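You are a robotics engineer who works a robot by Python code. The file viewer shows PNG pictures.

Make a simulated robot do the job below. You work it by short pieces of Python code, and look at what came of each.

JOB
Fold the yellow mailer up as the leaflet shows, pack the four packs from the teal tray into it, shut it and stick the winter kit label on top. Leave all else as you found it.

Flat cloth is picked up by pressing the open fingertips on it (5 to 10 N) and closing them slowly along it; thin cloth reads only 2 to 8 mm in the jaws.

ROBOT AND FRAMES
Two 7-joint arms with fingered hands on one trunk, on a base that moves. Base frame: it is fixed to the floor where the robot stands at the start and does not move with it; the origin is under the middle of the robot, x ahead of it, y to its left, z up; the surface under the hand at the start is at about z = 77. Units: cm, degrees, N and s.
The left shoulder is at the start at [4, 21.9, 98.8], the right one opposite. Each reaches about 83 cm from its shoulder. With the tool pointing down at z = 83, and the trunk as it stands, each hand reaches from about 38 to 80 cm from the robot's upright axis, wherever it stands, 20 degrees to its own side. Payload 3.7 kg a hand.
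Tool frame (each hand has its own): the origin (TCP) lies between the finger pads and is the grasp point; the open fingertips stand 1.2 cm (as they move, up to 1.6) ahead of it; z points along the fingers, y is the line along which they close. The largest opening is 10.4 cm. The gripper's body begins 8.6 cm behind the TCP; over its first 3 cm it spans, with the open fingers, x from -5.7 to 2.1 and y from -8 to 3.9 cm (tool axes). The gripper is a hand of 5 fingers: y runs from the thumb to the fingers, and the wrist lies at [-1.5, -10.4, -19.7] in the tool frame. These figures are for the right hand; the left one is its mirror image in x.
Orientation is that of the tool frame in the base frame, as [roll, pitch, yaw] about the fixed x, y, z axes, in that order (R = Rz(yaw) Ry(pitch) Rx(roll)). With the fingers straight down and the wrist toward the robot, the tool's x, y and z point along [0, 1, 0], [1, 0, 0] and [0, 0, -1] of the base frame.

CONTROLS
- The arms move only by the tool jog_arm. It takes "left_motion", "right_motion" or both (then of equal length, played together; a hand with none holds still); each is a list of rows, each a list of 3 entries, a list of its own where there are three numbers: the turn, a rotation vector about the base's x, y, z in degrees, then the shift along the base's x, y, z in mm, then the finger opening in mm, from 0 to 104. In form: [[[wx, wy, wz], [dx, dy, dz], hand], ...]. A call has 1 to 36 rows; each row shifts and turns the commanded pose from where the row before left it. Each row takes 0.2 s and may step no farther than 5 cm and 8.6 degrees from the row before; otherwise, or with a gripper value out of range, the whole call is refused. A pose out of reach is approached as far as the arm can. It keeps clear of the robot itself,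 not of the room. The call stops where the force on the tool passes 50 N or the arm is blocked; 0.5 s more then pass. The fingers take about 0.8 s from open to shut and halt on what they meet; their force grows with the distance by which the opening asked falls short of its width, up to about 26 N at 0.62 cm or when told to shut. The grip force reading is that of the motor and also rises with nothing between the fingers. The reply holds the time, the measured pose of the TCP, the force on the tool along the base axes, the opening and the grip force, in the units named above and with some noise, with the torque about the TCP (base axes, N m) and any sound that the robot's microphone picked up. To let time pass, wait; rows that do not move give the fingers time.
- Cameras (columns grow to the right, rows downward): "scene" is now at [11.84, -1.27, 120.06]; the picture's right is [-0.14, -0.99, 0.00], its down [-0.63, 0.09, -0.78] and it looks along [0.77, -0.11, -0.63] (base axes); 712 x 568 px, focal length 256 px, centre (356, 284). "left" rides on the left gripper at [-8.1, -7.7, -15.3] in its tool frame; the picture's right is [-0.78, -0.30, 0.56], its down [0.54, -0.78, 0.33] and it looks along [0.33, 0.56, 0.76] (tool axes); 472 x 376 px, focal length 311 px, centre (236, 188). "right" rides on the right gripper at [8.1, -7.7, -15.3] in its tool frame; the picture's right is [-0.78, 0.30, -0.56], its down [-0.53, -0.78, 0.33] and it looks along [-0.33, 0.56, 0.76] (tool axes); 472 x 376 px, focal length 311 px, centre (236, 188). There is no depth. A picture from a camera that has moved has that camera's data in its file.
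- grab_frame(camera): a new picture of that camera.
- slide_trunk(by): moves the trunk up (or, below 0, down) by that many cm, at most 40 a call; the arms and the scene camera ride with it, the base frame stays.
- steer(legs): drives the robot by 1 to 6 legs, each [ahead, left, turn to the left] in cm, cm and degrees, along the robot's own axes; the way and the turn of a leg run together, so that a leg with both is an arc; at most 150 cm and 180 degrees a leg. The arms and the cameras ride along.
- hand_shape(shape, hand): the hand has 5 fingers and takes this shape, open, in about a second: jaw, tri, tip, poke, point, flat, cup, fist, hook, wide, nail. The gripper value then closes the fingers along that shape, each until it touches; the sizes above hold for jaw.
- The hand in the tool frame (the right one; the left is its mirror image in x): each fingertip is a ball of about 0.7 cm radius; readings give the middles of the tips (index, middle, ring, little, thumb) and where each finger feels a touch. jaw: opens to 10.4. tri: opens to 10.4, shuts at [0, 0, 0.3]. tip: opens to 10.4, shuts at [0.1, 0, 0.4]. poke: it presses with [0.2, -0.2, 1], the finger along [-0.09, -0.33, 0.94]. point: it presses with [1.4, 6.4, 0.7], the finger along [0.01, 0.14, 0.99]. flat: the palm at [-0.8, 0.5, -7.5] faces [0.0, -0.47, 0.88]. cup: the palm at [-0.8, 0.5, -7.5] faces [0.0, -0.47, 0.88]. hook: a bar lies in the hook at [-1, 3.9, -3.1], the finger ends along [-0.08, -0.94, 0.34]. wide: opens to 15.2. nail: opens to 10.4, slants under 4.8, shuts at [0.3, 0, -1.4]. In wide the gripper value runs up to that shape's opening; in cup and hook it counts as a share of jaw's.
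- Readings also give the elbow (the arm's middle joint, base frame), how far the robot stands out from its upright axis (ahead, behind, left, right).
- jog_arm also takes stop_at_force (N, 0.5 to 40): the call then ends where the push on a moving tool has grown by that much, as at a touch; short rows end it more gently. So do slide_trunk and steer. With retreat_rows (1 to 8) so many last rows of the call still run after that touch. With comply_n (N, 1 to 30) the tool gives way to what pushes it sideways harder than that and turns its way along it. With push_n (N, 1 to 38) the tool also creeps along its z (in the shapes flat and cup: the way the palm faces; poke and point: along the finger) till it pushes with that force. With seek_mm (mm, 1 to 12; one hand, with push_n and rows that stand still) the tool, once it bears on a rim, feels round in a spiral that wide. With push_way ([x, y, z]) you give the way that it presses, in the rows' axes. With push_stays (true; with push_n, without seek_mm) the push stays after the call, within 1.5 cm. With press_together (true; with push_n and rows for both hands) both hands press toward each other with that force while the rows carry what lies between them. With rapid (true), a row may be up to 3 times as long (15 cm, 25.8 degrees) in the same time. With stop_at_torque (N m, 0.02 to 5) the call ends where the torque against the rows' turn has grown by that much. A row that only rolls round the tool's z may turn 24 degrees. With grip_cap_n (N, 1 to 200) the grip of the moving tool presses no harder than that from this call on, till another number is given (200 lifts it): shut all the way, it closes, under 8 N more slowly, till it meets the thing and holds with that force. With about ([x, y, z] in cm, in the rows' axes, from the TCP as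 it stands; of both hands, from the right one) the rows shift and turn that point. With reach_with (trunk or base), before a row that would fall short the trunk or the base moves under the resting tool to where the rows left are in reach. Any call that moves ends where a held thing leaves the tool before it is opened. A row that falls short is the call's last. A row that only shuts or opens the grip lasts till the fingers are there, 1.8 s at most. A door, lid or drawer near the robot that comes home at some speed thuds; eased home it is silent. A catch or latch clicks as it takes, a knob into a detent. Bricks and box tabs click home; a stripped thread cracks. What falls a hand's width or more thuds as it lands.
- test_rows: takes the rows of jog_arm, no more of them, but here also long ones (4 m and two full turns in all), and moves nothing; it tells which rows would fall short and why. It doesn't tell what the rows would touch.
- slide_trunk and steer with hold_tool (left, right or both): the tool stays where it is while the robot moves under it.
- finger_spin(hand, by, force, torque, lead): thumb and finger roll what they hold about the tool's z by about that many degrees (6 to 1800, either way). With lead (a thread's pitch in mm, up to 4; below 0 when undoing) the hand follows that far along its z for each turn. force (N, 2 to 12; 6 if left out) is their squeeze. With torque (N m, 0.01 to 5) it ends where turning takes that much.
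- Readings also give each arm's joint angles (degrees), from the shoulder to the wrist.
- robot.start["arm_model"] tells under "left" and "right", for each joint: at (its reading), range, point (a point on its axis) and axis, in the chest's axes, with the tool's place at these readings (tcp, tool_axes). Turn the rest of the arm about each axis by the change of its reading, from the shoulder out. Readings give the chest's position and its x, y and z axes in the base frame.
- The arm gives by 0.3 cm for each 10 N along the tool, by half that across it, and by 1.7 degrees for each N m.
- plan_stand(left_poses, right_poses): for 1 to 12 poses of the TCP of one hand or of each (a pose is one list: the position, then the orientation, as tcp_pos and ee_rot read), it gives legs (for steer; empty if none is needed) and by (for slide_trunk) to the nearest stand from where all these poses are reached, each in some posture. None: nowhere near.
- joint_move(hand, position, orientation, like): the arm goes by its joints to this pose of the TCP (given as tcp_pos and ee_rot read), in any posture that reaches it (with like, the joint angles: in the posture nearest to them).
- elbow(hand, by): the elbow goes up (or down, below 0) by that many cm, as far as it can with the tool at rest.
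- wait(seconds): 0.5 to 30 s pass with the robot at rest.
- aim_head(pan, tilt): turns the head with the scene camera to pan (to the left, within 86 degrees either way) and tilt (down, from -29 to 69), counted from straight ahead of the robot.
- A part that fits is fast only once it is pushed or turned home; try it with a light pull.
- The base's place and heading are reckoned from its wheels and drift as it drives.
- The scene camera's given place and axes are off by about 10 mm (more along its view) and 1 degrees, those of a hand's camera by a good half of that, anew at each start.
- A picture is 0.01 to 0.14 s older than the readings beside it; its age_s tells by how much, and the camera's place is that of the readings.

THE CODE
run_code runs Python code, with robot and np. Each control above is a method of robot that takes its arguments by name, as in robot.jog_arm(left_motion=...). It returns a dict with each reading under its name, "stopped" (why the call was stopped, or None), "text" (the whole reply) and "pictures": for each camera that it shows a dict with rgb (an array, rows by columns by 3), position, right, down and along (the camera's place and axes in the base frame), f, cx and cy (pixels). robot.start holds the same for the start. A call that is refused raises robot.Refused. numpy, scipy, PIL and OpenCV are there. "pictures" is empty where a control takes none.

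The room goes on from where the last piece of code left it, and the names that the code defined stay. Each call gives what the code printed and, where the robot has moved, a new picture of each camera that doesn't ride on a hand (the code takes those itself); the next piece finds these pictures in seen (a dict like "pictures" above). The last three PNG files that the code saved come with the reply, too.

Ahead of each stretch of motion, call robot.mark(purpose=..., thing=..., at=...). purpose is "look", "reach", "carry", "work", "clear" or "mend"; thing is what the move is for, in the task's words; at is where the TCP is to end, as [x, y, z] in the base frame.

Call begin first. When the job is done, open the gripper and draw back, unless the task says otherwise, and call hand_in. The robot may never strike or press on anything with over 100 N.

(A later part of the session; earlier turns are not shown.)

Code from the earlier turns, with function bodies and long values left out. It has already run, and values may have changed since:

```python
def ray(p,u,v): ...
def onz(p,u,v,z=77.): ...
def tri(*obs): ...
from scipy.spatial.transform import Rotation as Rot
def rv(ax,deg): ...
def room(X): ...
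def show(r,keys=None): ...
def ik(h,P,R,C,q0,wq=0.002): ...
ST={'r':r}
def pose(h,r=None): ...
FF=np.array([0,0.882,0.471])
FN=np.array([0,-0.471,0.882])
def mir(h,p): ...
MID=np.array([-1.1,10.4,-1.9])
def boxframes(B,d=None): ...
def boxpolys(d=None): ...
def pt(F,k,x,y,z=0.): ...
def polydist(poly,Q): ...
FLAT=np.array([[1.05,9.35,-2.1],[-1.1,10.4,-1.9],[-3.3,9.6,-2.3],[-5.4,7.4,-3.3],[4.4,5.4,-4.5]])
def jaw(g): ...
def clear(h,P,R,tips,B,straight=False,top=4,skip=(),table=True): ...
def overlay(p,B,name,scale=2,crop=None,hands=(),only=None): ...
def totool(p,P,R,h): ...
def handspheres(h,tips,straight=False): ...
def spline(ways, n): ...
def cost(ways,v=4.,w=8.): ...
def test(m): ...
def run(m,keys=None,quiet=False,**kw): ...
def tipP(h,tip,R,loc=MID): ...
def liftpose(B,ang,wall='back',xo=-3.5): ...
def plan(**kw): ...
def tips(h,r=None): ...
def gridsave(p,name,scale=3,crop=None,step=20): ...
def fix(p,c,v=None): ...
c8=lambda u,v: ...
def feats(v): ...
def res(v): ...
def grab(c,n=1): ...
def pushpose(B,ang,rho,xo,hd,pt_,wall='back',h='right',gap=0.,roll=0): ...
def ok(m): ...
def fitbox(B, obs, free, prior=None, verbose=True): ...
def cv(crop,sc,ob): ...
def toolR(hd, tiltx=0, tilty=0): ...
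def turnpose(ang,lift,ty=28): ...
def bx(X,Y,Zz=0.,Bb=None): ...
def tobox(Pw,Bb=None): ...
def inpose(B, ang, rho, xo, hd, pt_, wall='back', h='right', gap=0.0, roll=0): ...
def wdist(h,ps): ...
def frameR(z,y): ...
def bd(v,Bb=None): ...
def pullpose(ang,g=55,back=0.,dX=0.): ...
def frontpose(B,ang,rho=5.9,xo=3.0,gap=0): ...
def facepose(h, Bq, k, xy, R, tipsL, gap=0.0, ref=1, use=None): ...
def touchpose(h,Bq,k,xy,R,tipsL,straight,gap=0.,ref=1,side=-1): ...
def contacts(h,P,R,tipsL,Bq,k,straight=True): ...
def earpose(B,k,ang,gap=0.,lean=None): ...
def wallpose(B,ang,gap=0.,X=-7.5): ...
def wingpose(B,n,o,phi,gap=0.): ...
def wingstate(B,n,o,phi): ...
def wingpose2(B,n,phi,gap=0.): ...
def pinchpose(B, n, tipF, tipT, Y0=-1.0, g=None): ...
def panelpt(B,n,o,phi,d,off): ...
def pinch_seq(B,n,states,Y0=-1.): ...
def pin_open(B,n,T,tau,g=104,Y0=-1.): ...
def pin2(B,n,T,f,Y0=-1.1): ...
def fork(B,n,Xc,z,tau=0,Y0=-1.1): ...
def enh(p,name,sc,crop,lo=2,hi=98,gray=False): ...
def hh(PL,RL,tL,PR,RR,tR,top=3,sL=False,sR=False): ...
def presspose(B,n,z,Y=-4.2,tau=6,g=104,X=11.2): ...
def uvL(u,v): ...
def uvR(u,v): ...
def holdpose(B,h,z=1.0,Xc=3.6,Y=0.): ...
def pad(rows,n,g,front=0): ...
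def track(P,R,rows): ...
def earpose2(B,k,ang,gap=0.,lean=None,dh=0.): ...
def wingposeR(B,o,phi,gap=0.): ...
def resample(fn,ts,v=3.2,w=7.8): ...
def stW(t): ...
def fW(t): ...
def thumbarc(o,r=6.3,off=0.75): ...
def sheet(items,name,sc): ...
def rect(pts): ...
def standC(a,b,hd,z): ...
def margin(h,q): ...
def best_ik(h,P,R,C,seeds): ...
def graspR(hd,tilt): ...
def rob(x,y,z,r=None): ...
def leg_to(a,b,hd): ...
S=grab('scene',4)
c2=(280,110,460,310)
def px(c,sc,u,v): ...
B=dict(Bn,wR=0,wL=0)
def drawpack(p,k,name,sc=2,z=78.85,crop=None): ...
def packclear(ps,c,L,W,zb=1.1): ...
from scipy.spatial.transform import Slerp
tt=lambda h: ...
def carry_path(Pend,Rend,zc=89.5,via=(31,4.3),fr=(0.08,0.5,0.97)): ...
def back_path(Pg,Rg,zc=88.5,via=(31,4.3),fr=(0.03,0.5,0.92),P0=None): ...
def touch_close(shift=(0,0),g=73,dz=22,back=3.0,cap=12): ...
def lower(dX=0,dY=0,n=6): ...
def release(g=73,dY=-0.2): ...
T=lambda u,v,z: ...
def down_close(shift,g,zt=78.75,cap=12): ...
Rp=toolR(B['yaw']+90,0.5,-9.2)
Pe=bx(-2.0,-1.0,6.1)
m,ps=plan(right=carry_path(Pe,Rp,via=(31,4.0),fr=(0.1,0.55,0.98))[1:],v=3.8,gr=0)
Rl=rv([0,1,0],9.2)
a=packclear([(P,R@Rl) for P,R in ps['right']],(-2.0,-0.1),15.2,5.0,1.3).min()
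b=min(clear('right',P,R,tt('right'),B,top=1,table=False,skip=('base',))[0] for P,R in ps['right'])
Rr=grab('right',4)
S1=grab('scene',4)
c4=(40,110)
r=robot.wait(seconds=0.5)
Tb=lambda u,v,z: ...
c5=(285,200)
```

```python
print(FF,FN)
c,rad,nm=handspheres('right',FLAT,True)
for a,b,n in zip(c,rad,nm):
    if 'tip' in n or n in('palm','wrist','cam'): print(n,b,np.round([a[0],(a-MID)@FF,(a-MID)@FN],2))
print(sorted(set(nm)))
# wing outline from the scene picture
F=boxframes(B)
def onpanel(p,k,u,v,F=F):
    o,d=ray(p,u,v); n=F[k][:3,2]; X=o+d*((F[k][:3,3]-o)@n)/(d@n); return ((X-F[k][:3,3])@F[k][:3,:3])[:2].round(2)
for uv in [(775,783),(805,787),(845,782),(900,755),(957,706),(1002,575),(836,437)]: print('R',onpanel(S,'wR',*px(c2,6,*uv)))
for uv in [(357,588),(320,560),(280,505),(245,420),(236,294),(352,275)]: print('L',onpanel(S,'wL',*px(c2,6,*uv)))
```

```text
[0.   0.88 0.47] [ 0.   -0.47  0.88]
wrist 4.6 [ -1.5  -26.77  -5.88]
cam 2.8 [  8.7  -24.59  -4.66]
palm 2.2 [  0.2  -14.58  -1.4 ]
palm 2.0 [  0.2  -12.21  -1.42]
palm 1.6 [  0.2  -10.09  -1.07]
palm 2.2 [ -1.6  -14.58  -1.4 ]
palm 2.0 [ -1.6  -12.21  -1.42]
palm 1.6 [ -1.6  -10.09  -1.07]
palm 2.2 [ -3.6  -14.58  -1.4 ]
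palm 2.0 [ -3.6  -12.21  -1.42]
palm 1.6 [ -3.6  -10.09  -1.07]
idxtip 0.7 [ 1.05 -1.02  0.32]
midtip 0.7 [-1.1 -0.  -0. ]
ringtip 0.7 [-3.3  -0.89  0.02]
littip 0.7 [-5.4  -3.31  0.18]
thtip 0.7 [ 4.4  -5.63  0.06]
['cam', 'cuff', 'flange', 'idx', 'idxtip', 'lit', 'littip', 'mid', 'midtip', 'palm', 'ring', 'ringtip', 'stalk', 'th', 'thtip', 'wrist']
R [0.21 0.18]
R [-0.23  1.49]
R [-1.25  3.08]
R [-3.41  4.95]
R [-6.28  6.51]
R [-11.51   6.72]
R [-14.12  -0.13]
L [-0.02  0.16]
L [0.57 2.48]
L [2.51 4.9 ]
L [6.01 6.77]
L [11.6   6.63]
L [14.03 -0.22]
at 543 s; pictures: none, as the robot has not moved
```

```python
WING=[(0.0,0),(14.1,0),(11.55,6.7),(6.1,6.7),(2.9,4.95),(0.45,2.2)]
_bp0=boxpolys
def boxpolys(d=None):
    Pl=_bp0(d)
    for n,s in (('L',-1),('R',1)): Pl['w'+n]=np.array([(-s*a,b) for a,b in WING],float)
    return Pl
def wingpose(h,Bq,th,lidang,ga,pitch=0,hd=(10.2,5.3),off=0):
    # pin on the wing at (h,d); hand turned by ga about the vertical, fingers pitched down by pitch
    s=1 if h=='right' else -1; k='wR' if s>0 else 'wL'
    F=boxframes(dict(Bq,wR=th,wL=th,lid=lidang)); Pp=pt(F,k,-s*hd[0],hd[1],off)
    g=np.radians(ga); z=np.array([-s*np.cos(g),np.sin(g),0]); y=np.array([s*np.sin(g),np.cos(g),0])
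    p=np.radians(pitch); z=z*np.cos(p)+np.array([0,0,-1])*np.sin(p)
    R=frameR(bd(z,Bq),bd(y,Bq)); return Pp-R@np.array([0,0,0.35]),R
def stage1(h,Bq,pitch=15):
    out=[wingpose(h,Bq,th,0,ga,pitch) for th,ga in ((0,10),(15,25),(35,40),(55,52),(75,62),(95,68))]
    out+=[wingpose(h,Bq,95,l,68,pitch-l*0.45) for l in (15,30,45)]
    return out
rng=np.random.default_rng(0)
for dist,zc in ((48,105),(48,113),(52,105),(52,113),(52,120)):
    C=(bx(0,-dist-0.3,0)*[1,1,0]+[0,0,zc],rv([0,0,1],B['yaw']+90))
    W=stage1('right',B)
    for q0 in ([30,40,-20,90,0,0,0],[40,70,-60,100,90,-30,-30],[20,30,0,100,-90,0,90]):
        q=np.array(q0,float); res=[]
        for P,R in W:
            q,e,ea=ik('right',P,R,C,q,0.004); res.append((round(e,1),round(margin('right',q).min())))
        print(dist,zc,res,q.round())
print([hh(*a,mir('left',jaw(0)),*b,jaw(0),top=1) for a,b in zip(stage1('left',B),stage1('right',B))])
```

```text
48 105 [(np.float64(0.0), 42), (np.float64(0.0), 27), (np.float64(0.0), 15), (np.float64(0.0), 10), (np.float64(0.0), 11), (np.float64(0.0), 14), (np.float64(0.0), 11), (np.float64(0.0), 12), (np.float64(0.0), 16)] [ -7.   6. -35. 128. -72. -54. 150.]
48 105 [(np.float64(0.0), 42), (np.float64(0.0), 27), (np.float64(0.0), 15), (np.float64(0.0), 10), (np.float64(0.0), 11), (np.float64(0.0), 14), (np.float64(0.0), 11), (np.float64(0.0), 12), (np.float64(0.0), 12)] [ 11.  23. -54. 128. -65. -78. 160.]
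48 105 [(np.float64(0.0), 42), (np.float64(0.0), 27), (np.float64(0.0), 15), (np.float64(0.0), 10), (np.float64(0.0), 8), (np.float64(0.0), 3), (np.float64(0.0), 7), (np.float64(0.0), 10), (np.float64(0.0), 12)] [-16. -11. -24. 128. -74. -35. 141.]
48 113 [(np.float64(0.0), 47), (np.float64(0.0), 32), (np.float64(0.0), 21), (np.float64(0.0), 12), (np.float64(0.0), 1), (np.float64(0.0), 1), (np.float64(0.0), 1), (np.float64(0.0), 1), (np.float64(0.0), 1)] [-19.  -8. -22. 115. -96. -31. 171.]
48 113 [(np.float64(0.0), 39), (np.float64(0.0), 6), (np.float64(0.0), 1), (np.float64(0.0), 1), (np.float64(0.0), 3), (np.float64(0.0), 5), (np.float64(0.0), 10), (np.float64(0.0), 10), (np.float64(0.0), 10)] [ 41.  32. -96. 115. 126. 105.  11.]
48 113 [(np.float64(0.0), 1), (np.float64(0.0), 1), (np.float64(0.0), 2), (np.float64(0.0), 3), (np.float64(0.0), 5), (np.float64(0.0), 6), (np.float64(0.0), 1), (np.float64(0.0), 1), (np.float64(0.0), 1)] [ -7.  13. -40. 115. -81. -57. 171.]
52 105 [(np.float64(0.0), 52), (np.float64(0.0), 36), (np.float64(0.0), 24), (np.float64(0.0), 18), (np.float64(0.0), 17), (np.float64(0.0), 12), (np.float64(0.0), 15), (np.float64(0.0), 17), (np.float64(0.0), 20)] [ -4.  -3. -27. 122. -69. -45. 145.]
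52 105 [(np.float64(0.0), 53), (np.float64(0.0), 36), (np.float64(0.0), 24), (np.float64(0.0), 18), (np.float64(0.0), 19), (np.float64(0.0), 22), (np.float64(0.0), 18), (np.float64(0.0), 18), (np.float64(0.0), 12)] [ 13.  20. -48. 122. -62. -73. 160.]
52 105 [(np.float64(0.0), 39), (np.float64(0.0), 32), (np.float64(0.0), 22), (np.float64(0.0), 11), (np.float64(0.0), 2), (np.float64(0.0), 1), (np.float64(0.0), 3), (np.float64(0.0), 4), (np.float64(0.0), 1)] [-12. -22. -15. 122. -67. -24. 130.]
52 113 [(np.float64(0.0), 50), (np.float64(0.0), 41), (np.float64(0.0), 25), (np.float64(0.0), 10), (np.float64(0.0), 1), (np.float64(0.0), 1), (np.float64(0.0), 1), (np.float64(0.0), 1), (np.float64(0.0), 4)] [-12. -10. -18. 110. -92. -29. 168.]
52 113 [(np.float64(0.0), 42), (np.float64(0.0), 7), (np.float64(0.0), 1), (np.float64(0.1), 1), (np.float64(0.0), 7), (np.float64(0.0), 13), (np.float64(0.0), 24), (np.float64(0.0), 28), (np.float64(0.0), 30)] [ 24.  29. -70. 110. 118.  85.   3.]
52 113 [(np.float64(0.0), 1), (np.float64(0.0), 1), (np.float64(0.0), 1), (np.float64(0.0), 2), (np.float64(0.0), 3), (np.float64(0.0), 3), (np.float64(0.0), 1), (np.float64(0.0), 1), (np.float64(0.0), 1)] [  0.  12. -39. 110. -77. -57. 171.]
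52 120 [(np.float64(0.0), 44), (np.float64(0.0), 35), (np.float64(0.0), 17), (np.float64(0.0), 1), (np.float64(0.0), 1), (np.float64(0.0), 1), (np.float64(0.0), 1), (np.float64(0.0), 10), (np.float64(0.8), 1)] [-11.  -5. -20. 103. -90. -33. 171.]
52 120 [(np.float64(0.0), 38), (np.float64(0.0), 17), (np.float64(0.0), 9), (np.float64(0.0), 10), (np.float64(0.0), 12), (np.float64(0.0), 14), (np.float64(0.0), 25), (np.float64(0.0), 26), (np.float64(0.0), 25)] [ 30.  28. -83.  97. 119.  90.  18.]
52 120 [(np.float64(0.0), 1), (np.float64(0.0), 1), (np.float64(0.0), 4), (np.float64(0.0), 6), (np.float64(0.0), 9), (np.float64(0.0), 10), (np.float64(0.0), 1), (np.float64(0.0), 1), (np.float64(0.8), 1)] [-11.  -5. -21. 103. -90. -34. 171.]
[[(31.3, 'midtip', 'idxtip')], [(30.7, 'thtip', 'thtip')], [(28.7, 'thtip', 'thtip')], [(25.9, 'thtip', 'thtip')], [(16.0, 'wrist', 'wrist')], [(7.7, 'wrist', 'wrist')], [(7.9, 'wrist', 'wrist')], [(7.9, 'wrist', 'wrist')], [(7.8, 'wrist', 'wrist')]]
at 543 s; pictures: none, as the robot has not moved
```

```python
B=dict(B,x=60.0,y=-8.1)   # between scene fit and hand camera
X0,Y0,H0=ST['r']['robot x, y, heading']
stand=bx(0,-52,0); Hs=B['yaw']+90
def ready(h):
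    s=1 if h=='right' else -1
    P,R=wingpose(h,B,0,0,10,15); Rr_=rv([0,0,1],H0-Hs)@R
    return rob(44,-s*31,96.5),Rr_
PRr,RRr=ready('right'); PLr,RLr=ready('left')
P,R=pose('right'); sl=Slerp([0,1],Rot.from_matrix([R,RRr])); Rs=lambda t:sl(t).as_matrix()
WR=[(bx(-1,-1.3,10.5),R),(bx(6,-3,14),Rs(0.12)),(bx(18,-3.5,17),Rs(0.5)),(PRr,RRr)]
m,ps=plan(right=WR,left=[(PLr,RLr)],v=4.0,gr=[0,0,30,60],gl=[100,60])
print(len(ps['right']),wdist('right',ps['right']),wdist('left',ps['left']))
print([clear('right',P,R,jaw(g[2]),B,top=1,table=False,skip=('base',))[0] for (P,R),g in zip(ps['right'],m['right_motion'])])
t=robot.test_rows(**m); print(t['text'])
a,b=room(stand); leg=leg_to(a,b,Hs-7); print(leg)
def legposes(leg,n=12):
    X,Y,H=ST['r']['robot x, y, heading']; p=np.array([X,Y,0.]); out=[]
    for i in range(n*10):
        p=p+rv([0,0,1],H+leg[2]*(i+.5)/n/10)@np.array([leg[0],leg[1],0])/n/10
        if i%10==9: out.append((p.copy(),H+leg[2]*(i+1)/n/10))
    return out
for p,H in legposes(leg):
    Rz=rv([0,0,1],H-H0); f=lambda P:p+Rz@(P-[X0,Y0,0])
    print(room(p).round(1),round(H),tobox(f(PRr)).round(1),clear('right',f(PRr),Rz@RRr,jaw(60),B,top=1,table=False)[0],tobox(f(PLr)).round(1))
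```

```text
14 [56. 52. 47. 42. 38. 33. 30. 28. 27. 27. 29. 31. 34. 38.] [35. 36. 36. 37. 37. 38. 38. 38. 38. 38. 38. 38. 38. 37.]
[(4.6, 'lid', 'mid'), (5.3, 'lid', 'mid'), (6.0, 'inR', 'ringtip'), (5.5, 'inR', 'ringtip'), (5.9, 'inR', 'midtip'), (6.4, 'wR', 'ring'), (6.1, 'wR', 'ring'), (5.7, 'wR', 'mid'), (5.3, 'wR', 'mid'), (5.1, 'wR', 'mid'), (5.0, 'wR', 'mid'), (5.2, 'wR', 'mid'), (5.4, 'wR', 'idx'), (5.7, 'wR', 'idxtip')]
every row is in reach
left fingertips at the last pose, as now bent (base frame): [[19.8, 2.7, 97.1], [19.5, 3.0, 95.4], [18.8, 3.3, 93.9], [16.6, 3.8, 93.0], [15.4, -8.1, 96.6]]
right fingertips at the last pose, as now bent (base frame): [[70.8, -33.1, 97.0], [71.2, -33.4, 95.3], [71.6, -34.0, 93.9], [73.0, -34.9, 92.6], [70.9, -33.7, 96.3]]
[11.894902051010078, 40.32565410380088, -49.38]
[ 12.8 -55.3] 55 [27.9  5.  19.2] (6.7, 'wR', 'idxtip') [-15.7 -39.   19.2]
[ 11.  -52.3] 51 [28.6  4.  19.2] (7.7, 'wR', 'idxtip') [-18.1 -36.8  19.2]
[  9.5 -49.1] 47 [29.2  2.9 19.2] (8.8, 'wR', 'idxtip') [-20.3 -34.4  19.2]
[  8.2 -45.9] 43 [29.8  1.8 19.2] (9.8, 'wR', 'idxtip') [-22.3 -31.9  19.2]
[  7.2 -42.5] 39 [30.2  0.6 19.2] (10.8, 'wR', 'idxtip') [-24.1 -29.2  19.2]
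[  6.3 -39.1] 35 [30.6 -0.6 19.2] (11.8, 'wR', 'idxtip') [-25.7 -26.5  19.2]
[  5.8 -35.7] 31 [30.9 -1.8 19.2] (12.8, 'wR', 'idxtip') [-27.2 -23.6  19.2]
[  5.4 -32.2] 27 [31.1 -3.  19.2] (13.8, 'wR', 'idxtip') [-28.4 -20.6  19.2]
[  5.4 -28.7] 23 [31.2 -4.3 19.2] (14.8, 'wR', 'idxtip') [-29.4 -17.5  19.2]
[  5.5 -25.2] 18 [31.2 -5.5 19.2] (15.8, 'wR', 'idxtip') [-30.1 -14.4  19.2]
[  6.  -21.7] 14 [31.2 -6.8 19.2] (16.7, 'wR', 'idxtip') [-30.7 -11.2  19.2]
[  6.6 -18.3] 10 [31.  -8.  19.2] (17.6, 'wR', 'idxtip') [-31.   -8.   19.2]
at 545 s; pictures: scene
```

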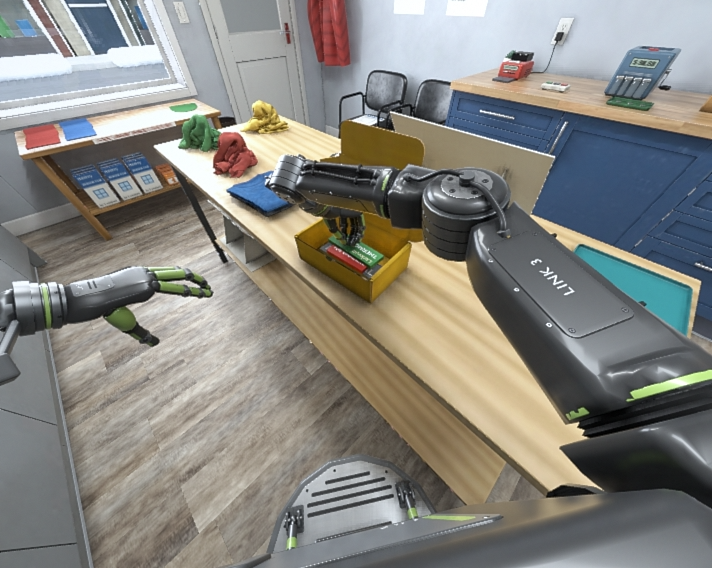

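```python
robot.mark(purpose='clear',thing='green pack in the mailer',at=PRr.round(1).tolist())
r=run(m); print(r['left_elbow'],r['right_elbow'],r['stands out'])
S1=grab('scene',2); gridsave(S1,'s.png',2)
```

```text
STOPPED: stopped in row 2 (right hand): the held thing left the tool; the commanded pose is now the measured one | time: 546.2 | left_tcp_pos: [21.81, -7.14, 87.58] | left_ee_rot: [159.8, 1.1, 95.0] | left_ft_force: [-0.8, 0.0, -0.7] | left_moment: [0.03, -0.01, 0.03] | left_gripper_width: 9.56 | left_finger_force: 0.0 | left_joint angles: [89.6, 85.6, -94.8, 119.4, 120.0, -34.5, -38.7] | right_tcp_pos: [58.87, -6.21, 83.91] | right_ee_rot: [179.3, 9.3, 100.7] | right_ft_force: [0.2, -0.5, -0.2] | right_moment: [0.0, -0.05, 0.02] | right_gripper_width: 0.0 | right_finger_force: 15.0 | right_joint angles: [93.1, -1.0, -100.9, 50.1, 63.4, -97.7, 95.7] | left joints allow a turn about the tool's z of: [170.0, -10.0] | right joints allow a turn about the tool's z of: [20.0, -130.0] | robot x, y, heading: [21.74, -55.98, 59.6] | chest position: [21.38, -55.49, 105.24] | stops so far: 1, the hardest at 53 N | stopped in row 2 (right hand): the held thing left the tool; the commanded pose is now the measured one
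[-20.4, -21.45, 104.99] [56.09, -34.77, 106.67] [66.9, 40.2, 60.1, 27.2]
at 547 s; pictures: scene, s.png
```

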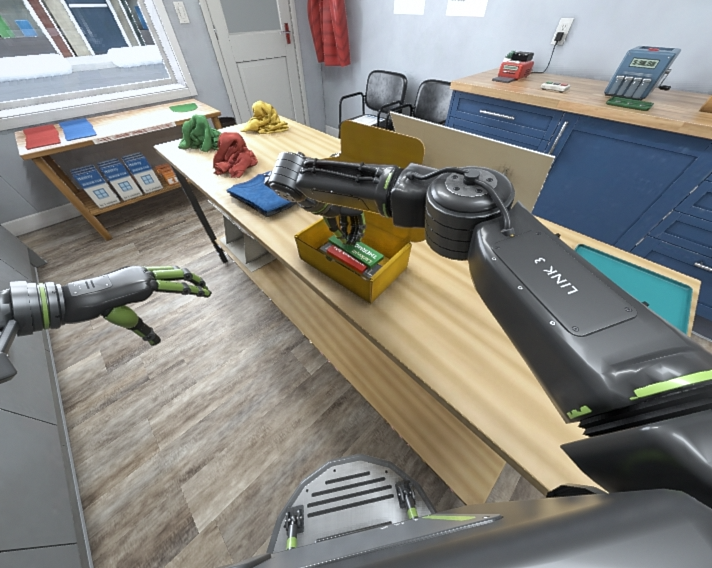

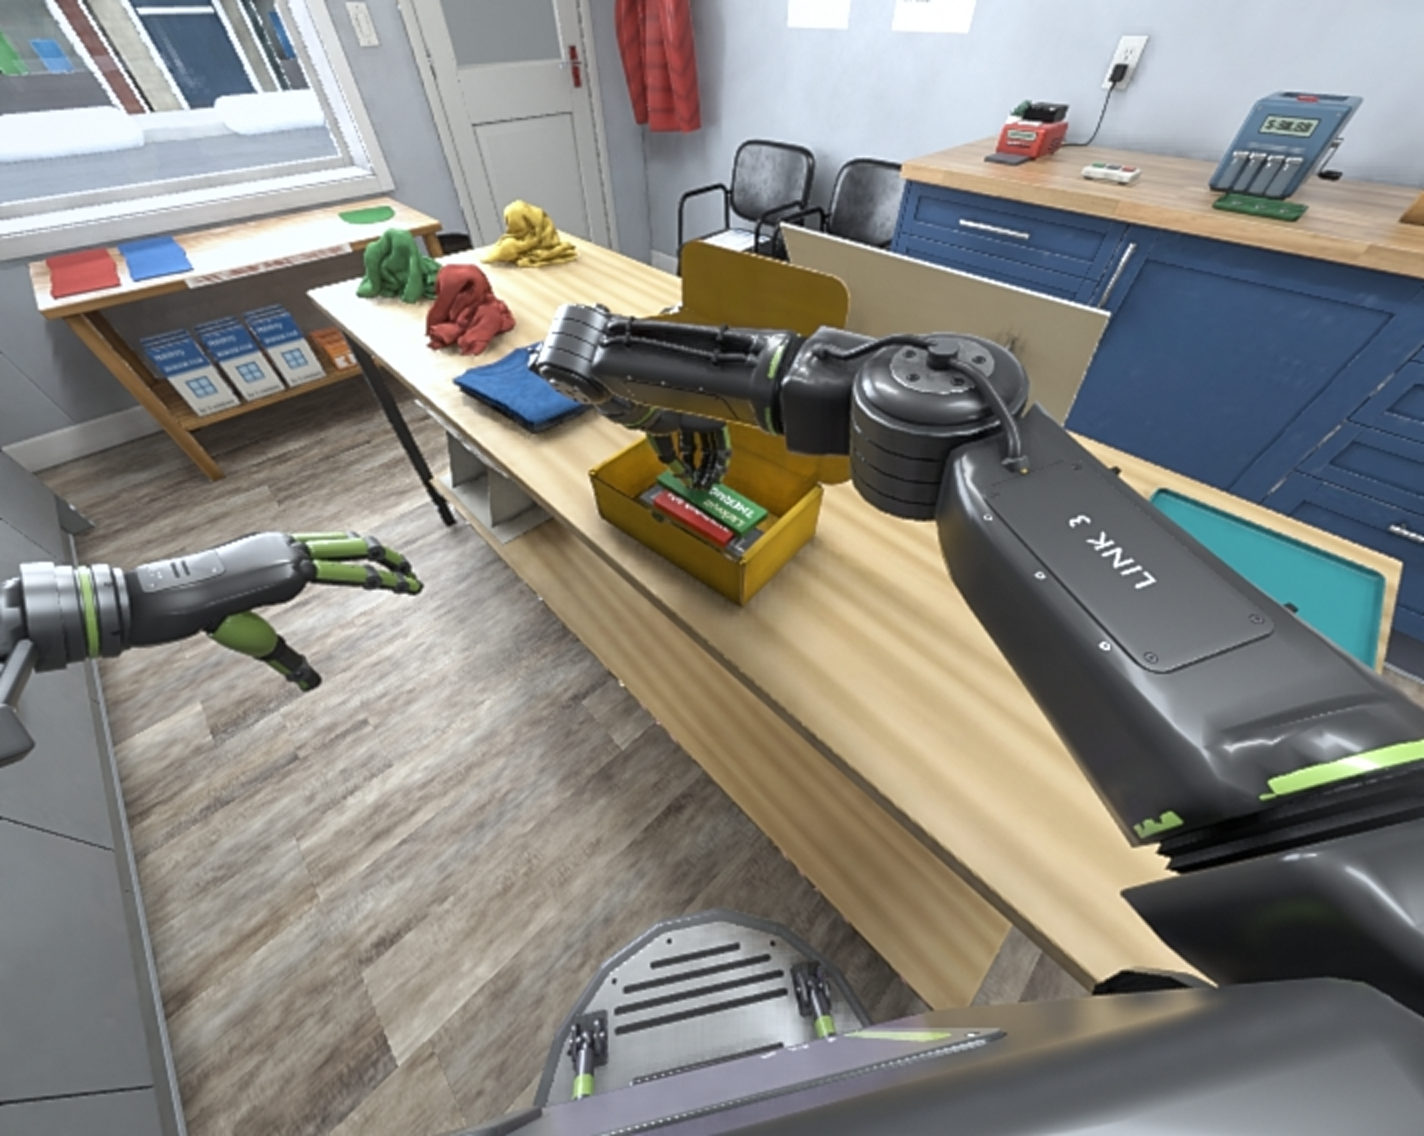

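```python
m,ps=plan(right=WR,left=[(PLr,RLr)],v=4.0,gr=[30,40,55,60],gl=[100,60])
if ok(m): r=run(m); print(r['left_elbow'],r['right_elbow'],r['stands out'])
S1=grab('scene',2); gridsave(S1,'s.png',2)
```

```text
time: 552.8 | left_tcp_pos: [17.32, -2.51, 96.8] | left_ee_rot: [179.7, 74.9, 159.2] | left_ft_force: [0.5, -0.3, 0.1] | left_moment: [-0.02, 0.03, -0.01] | left_gripper_width: 6.11 | left_finger_force: 0.1 | left_joint angles: [90.3, 97.4, -98.3, 112.5, 164.8, -26.8, -1.7] | right_tcp_pos: [71.03, -33.7, 96.38] | right_ee_rot: [179.7, -74.9, 140.2] | right_ft_force: [-0.3, -0.9, 1.1] | right_moment: [0.02, 0.0, 0.03] | right_gripper_width: 5.94 | right_finger_force: 0.1 | right_joint angles: [100.2, 97.9, -107.8, 110.4, 163.4, -29.2, -1.5] | left joints allow a turn about the tool's z of: [0.0, 0.0] | right joints allow a turn about the tool's z of: [0.0, 0.0] | robot x, y, heading: [21.74, -55.98, 59.6] | chest position: [21.45, -55.95, 104.64] | stops so far: 1, the hardest at 53 N
[-23.95, -27.33, 104.29] [68.85, -81.64, 103.52] [50.3, 40.6, 59.5, 59.4]
at 553 s; pictures: scene, s.png
```

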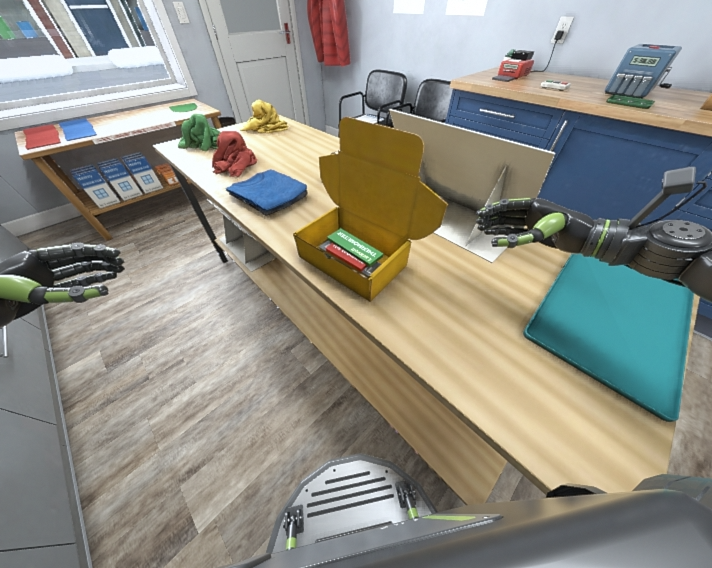

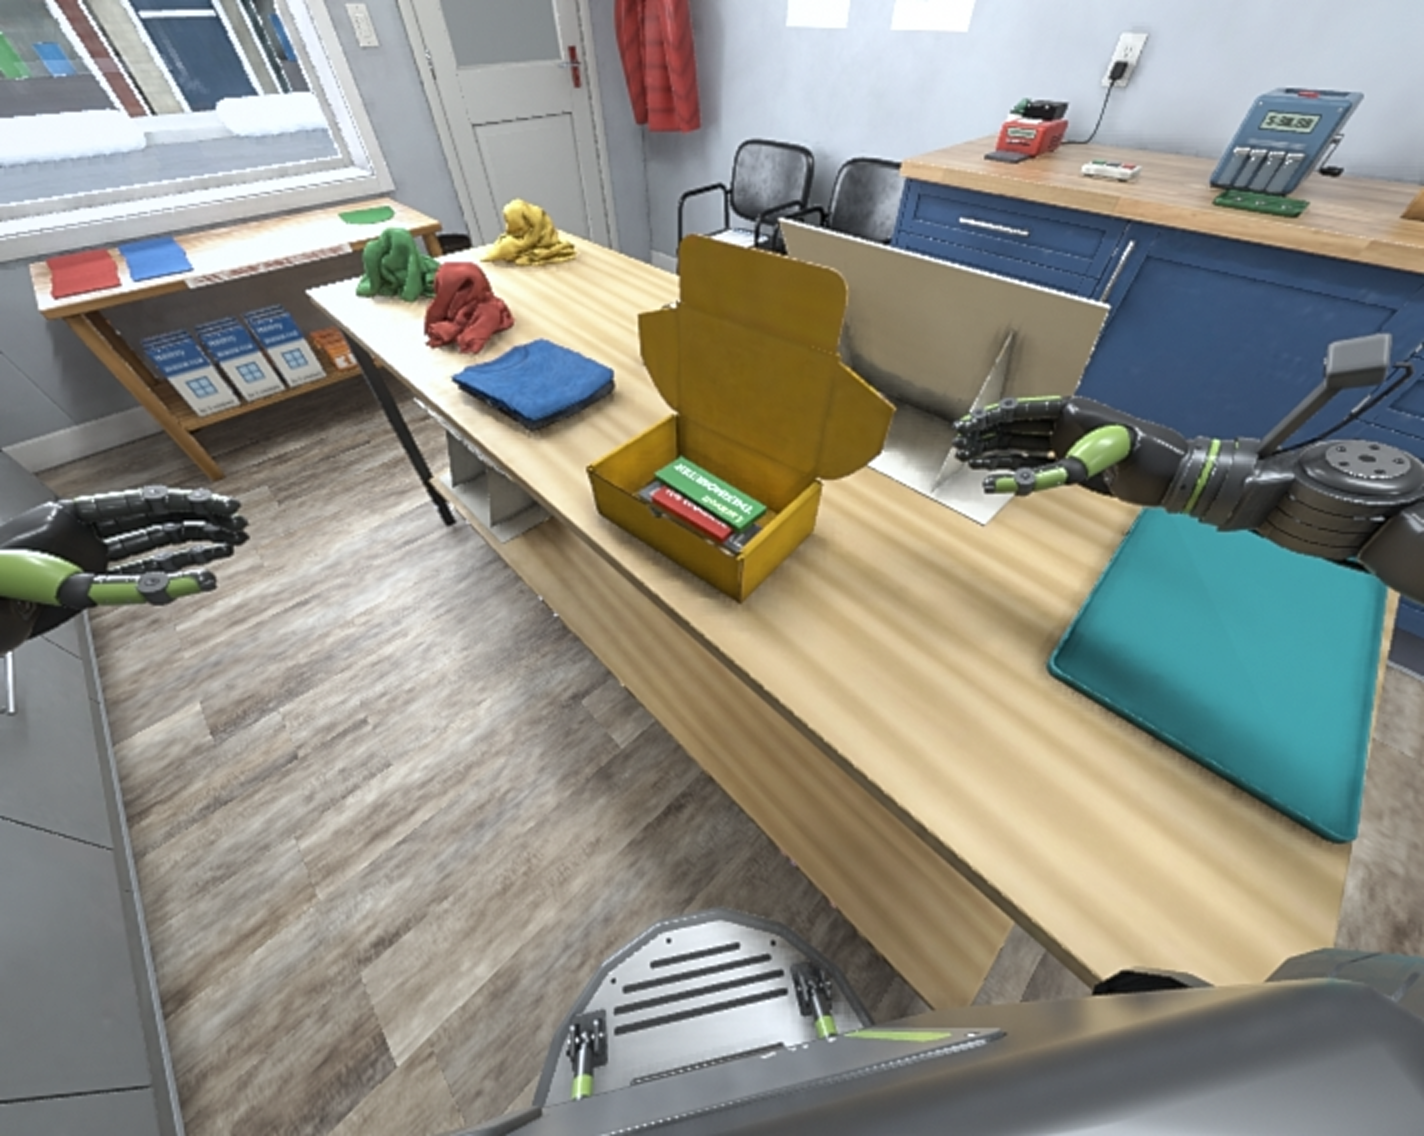

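```python
robot.mark(purpose='reach',thing='lid wings of the mailer',at=bx(31,-8,19.2).round(1).tolist())
r=robot.steer(legs=[leg]); ST['r']=r; show(r)
r=robot.aim_head(pan=0,tilt=38); ST['r']=r
S=grab('scene',4); L=grab('left',3); Rr=grab('right',3)
overlay(S,B,'s.png',2); overlay(L,B,'l.png',2); overlay(Rr,B,'r.png',2)
```

```text
time: 555.9 | left_tcp_pos: [46.39, 20.97, 96.77] | left_ee_rot: [179.6, 74.9, 110.7] | left_ft_force: [-0.6, -0.2, -0.5] | left_moment: [0.03, 0.0, 0.01] | left_gripper_width: 6.11 | left_finger_force: 0.0 | left_joint angles: [90.3, 97.4, -98.3, 112.4, 164.9, -27.0, -1.9] | right_tcp_pos: [58.65, -39.86, 96.42] | right_ee_rot: [179.7, -74.9, 91.5] | right_ft_force: [-0.3, -1.2, 0.3] | right_moment: [0.0, -0.02, -0.03] | right_gripper_width: 5.94 | right_finger_force: 0.2 | right_joint angles: [100.2, 97.9, -107.7, 110.4, 163.4, -29.2, -1.5] | robot x, y, heading: [9.31, -17.73, 11.2] | chest position: [9.16, -17.41, 104.59] | stops so far: 1, the hardest at 53 N
at 557 s; pictures: scene, s.png, l.png, r.png
```

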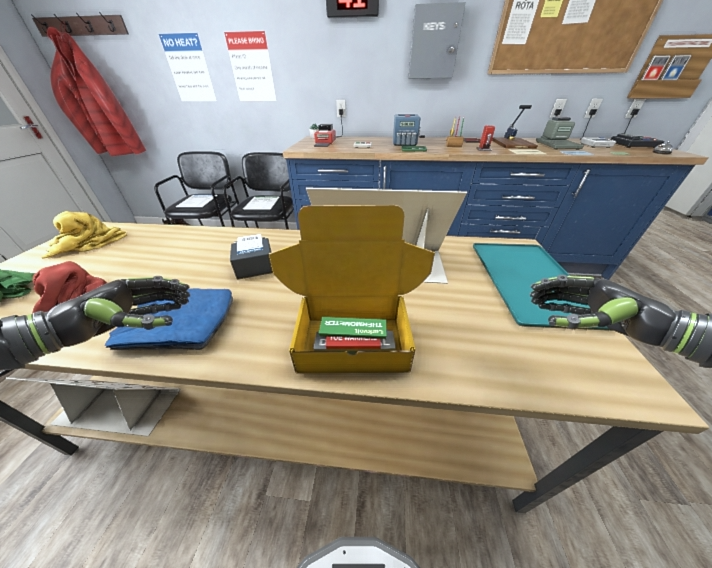

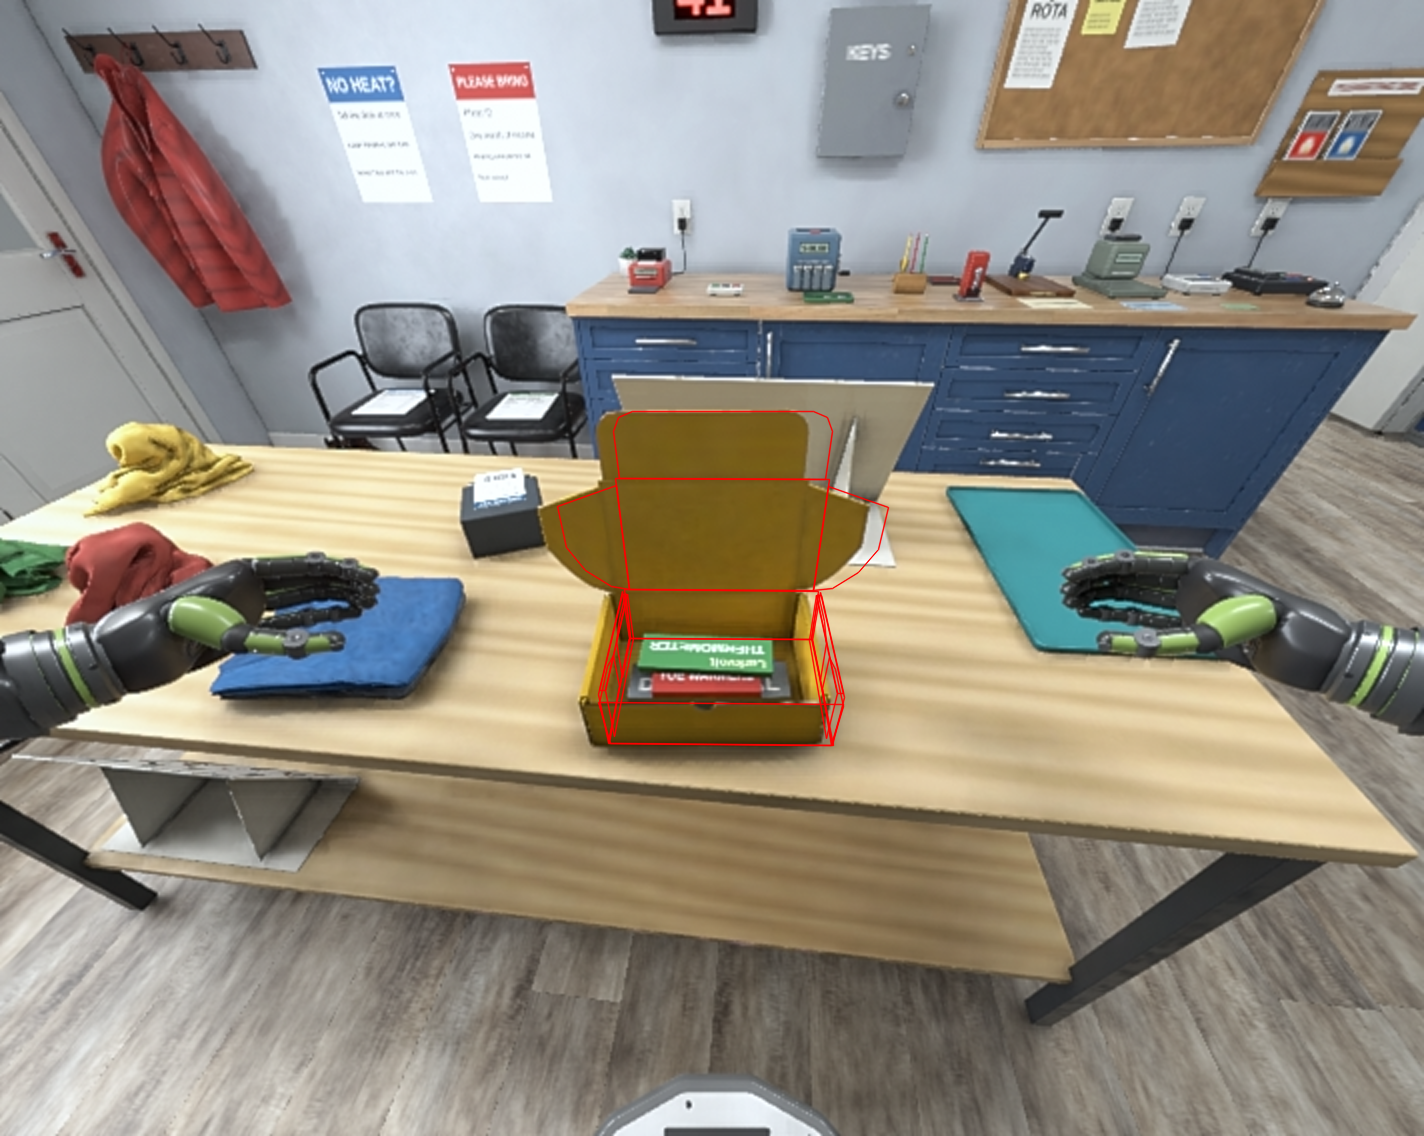

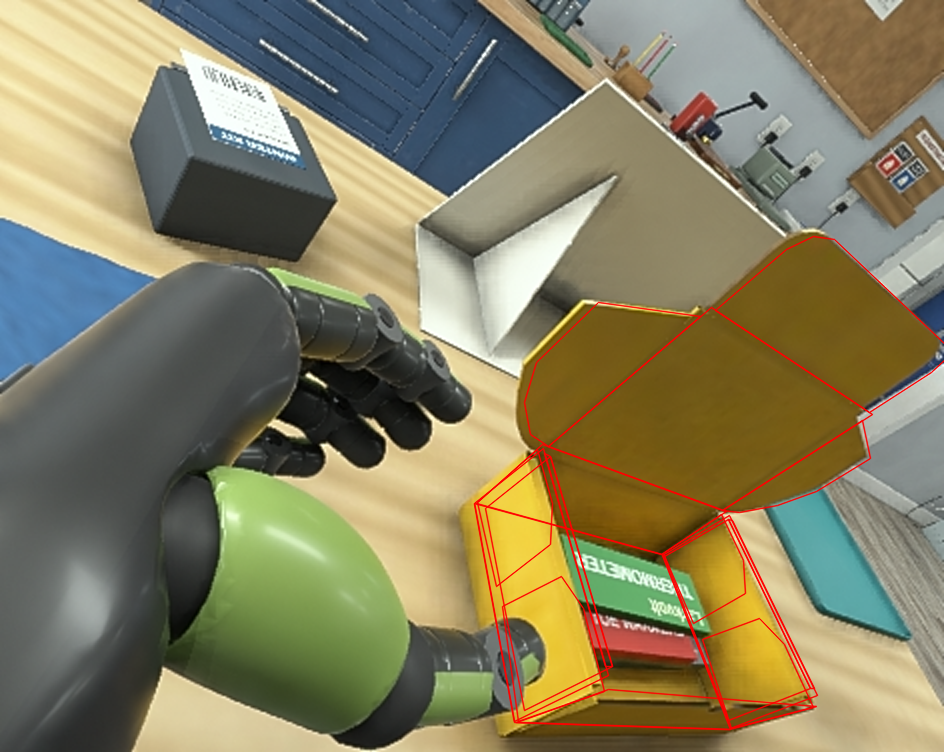

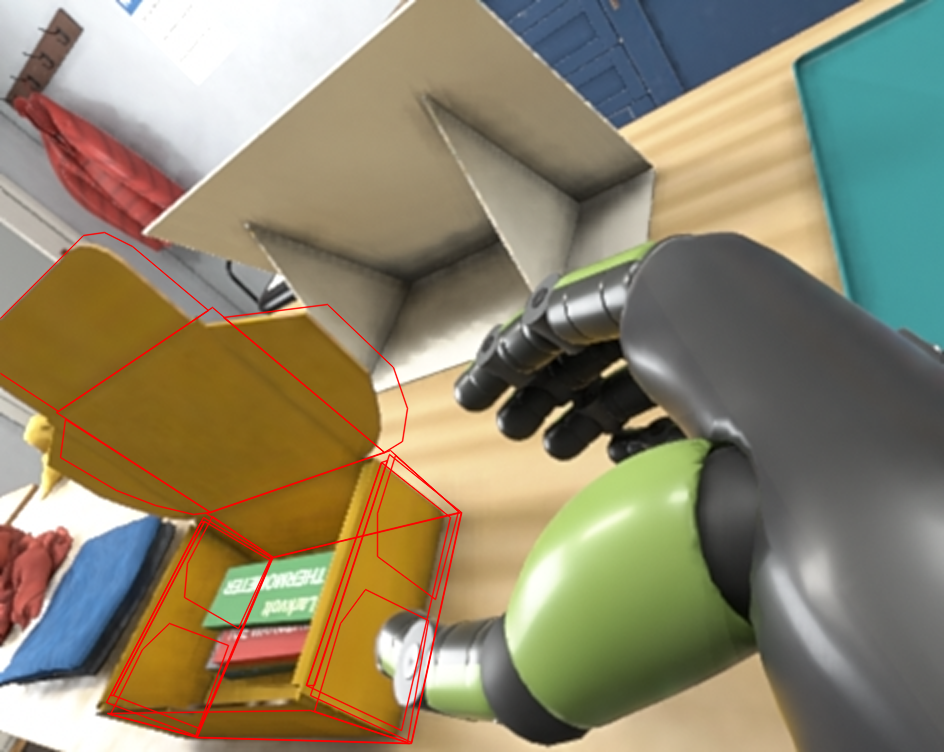

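```python
cs=(255,195,455,385); cl=(220,105,472,376); cr2=(0,110,240,376)
gridsave(S,'s.png',7,cs); gridsave(L,'l.png',5,cl); gridsave(Rr,'r.png',5,cr2); Ldisp=L; Sdisp=S; Bdisp=None
```

```text
at 557 s; pictures: s.png, l.png, r.png
```

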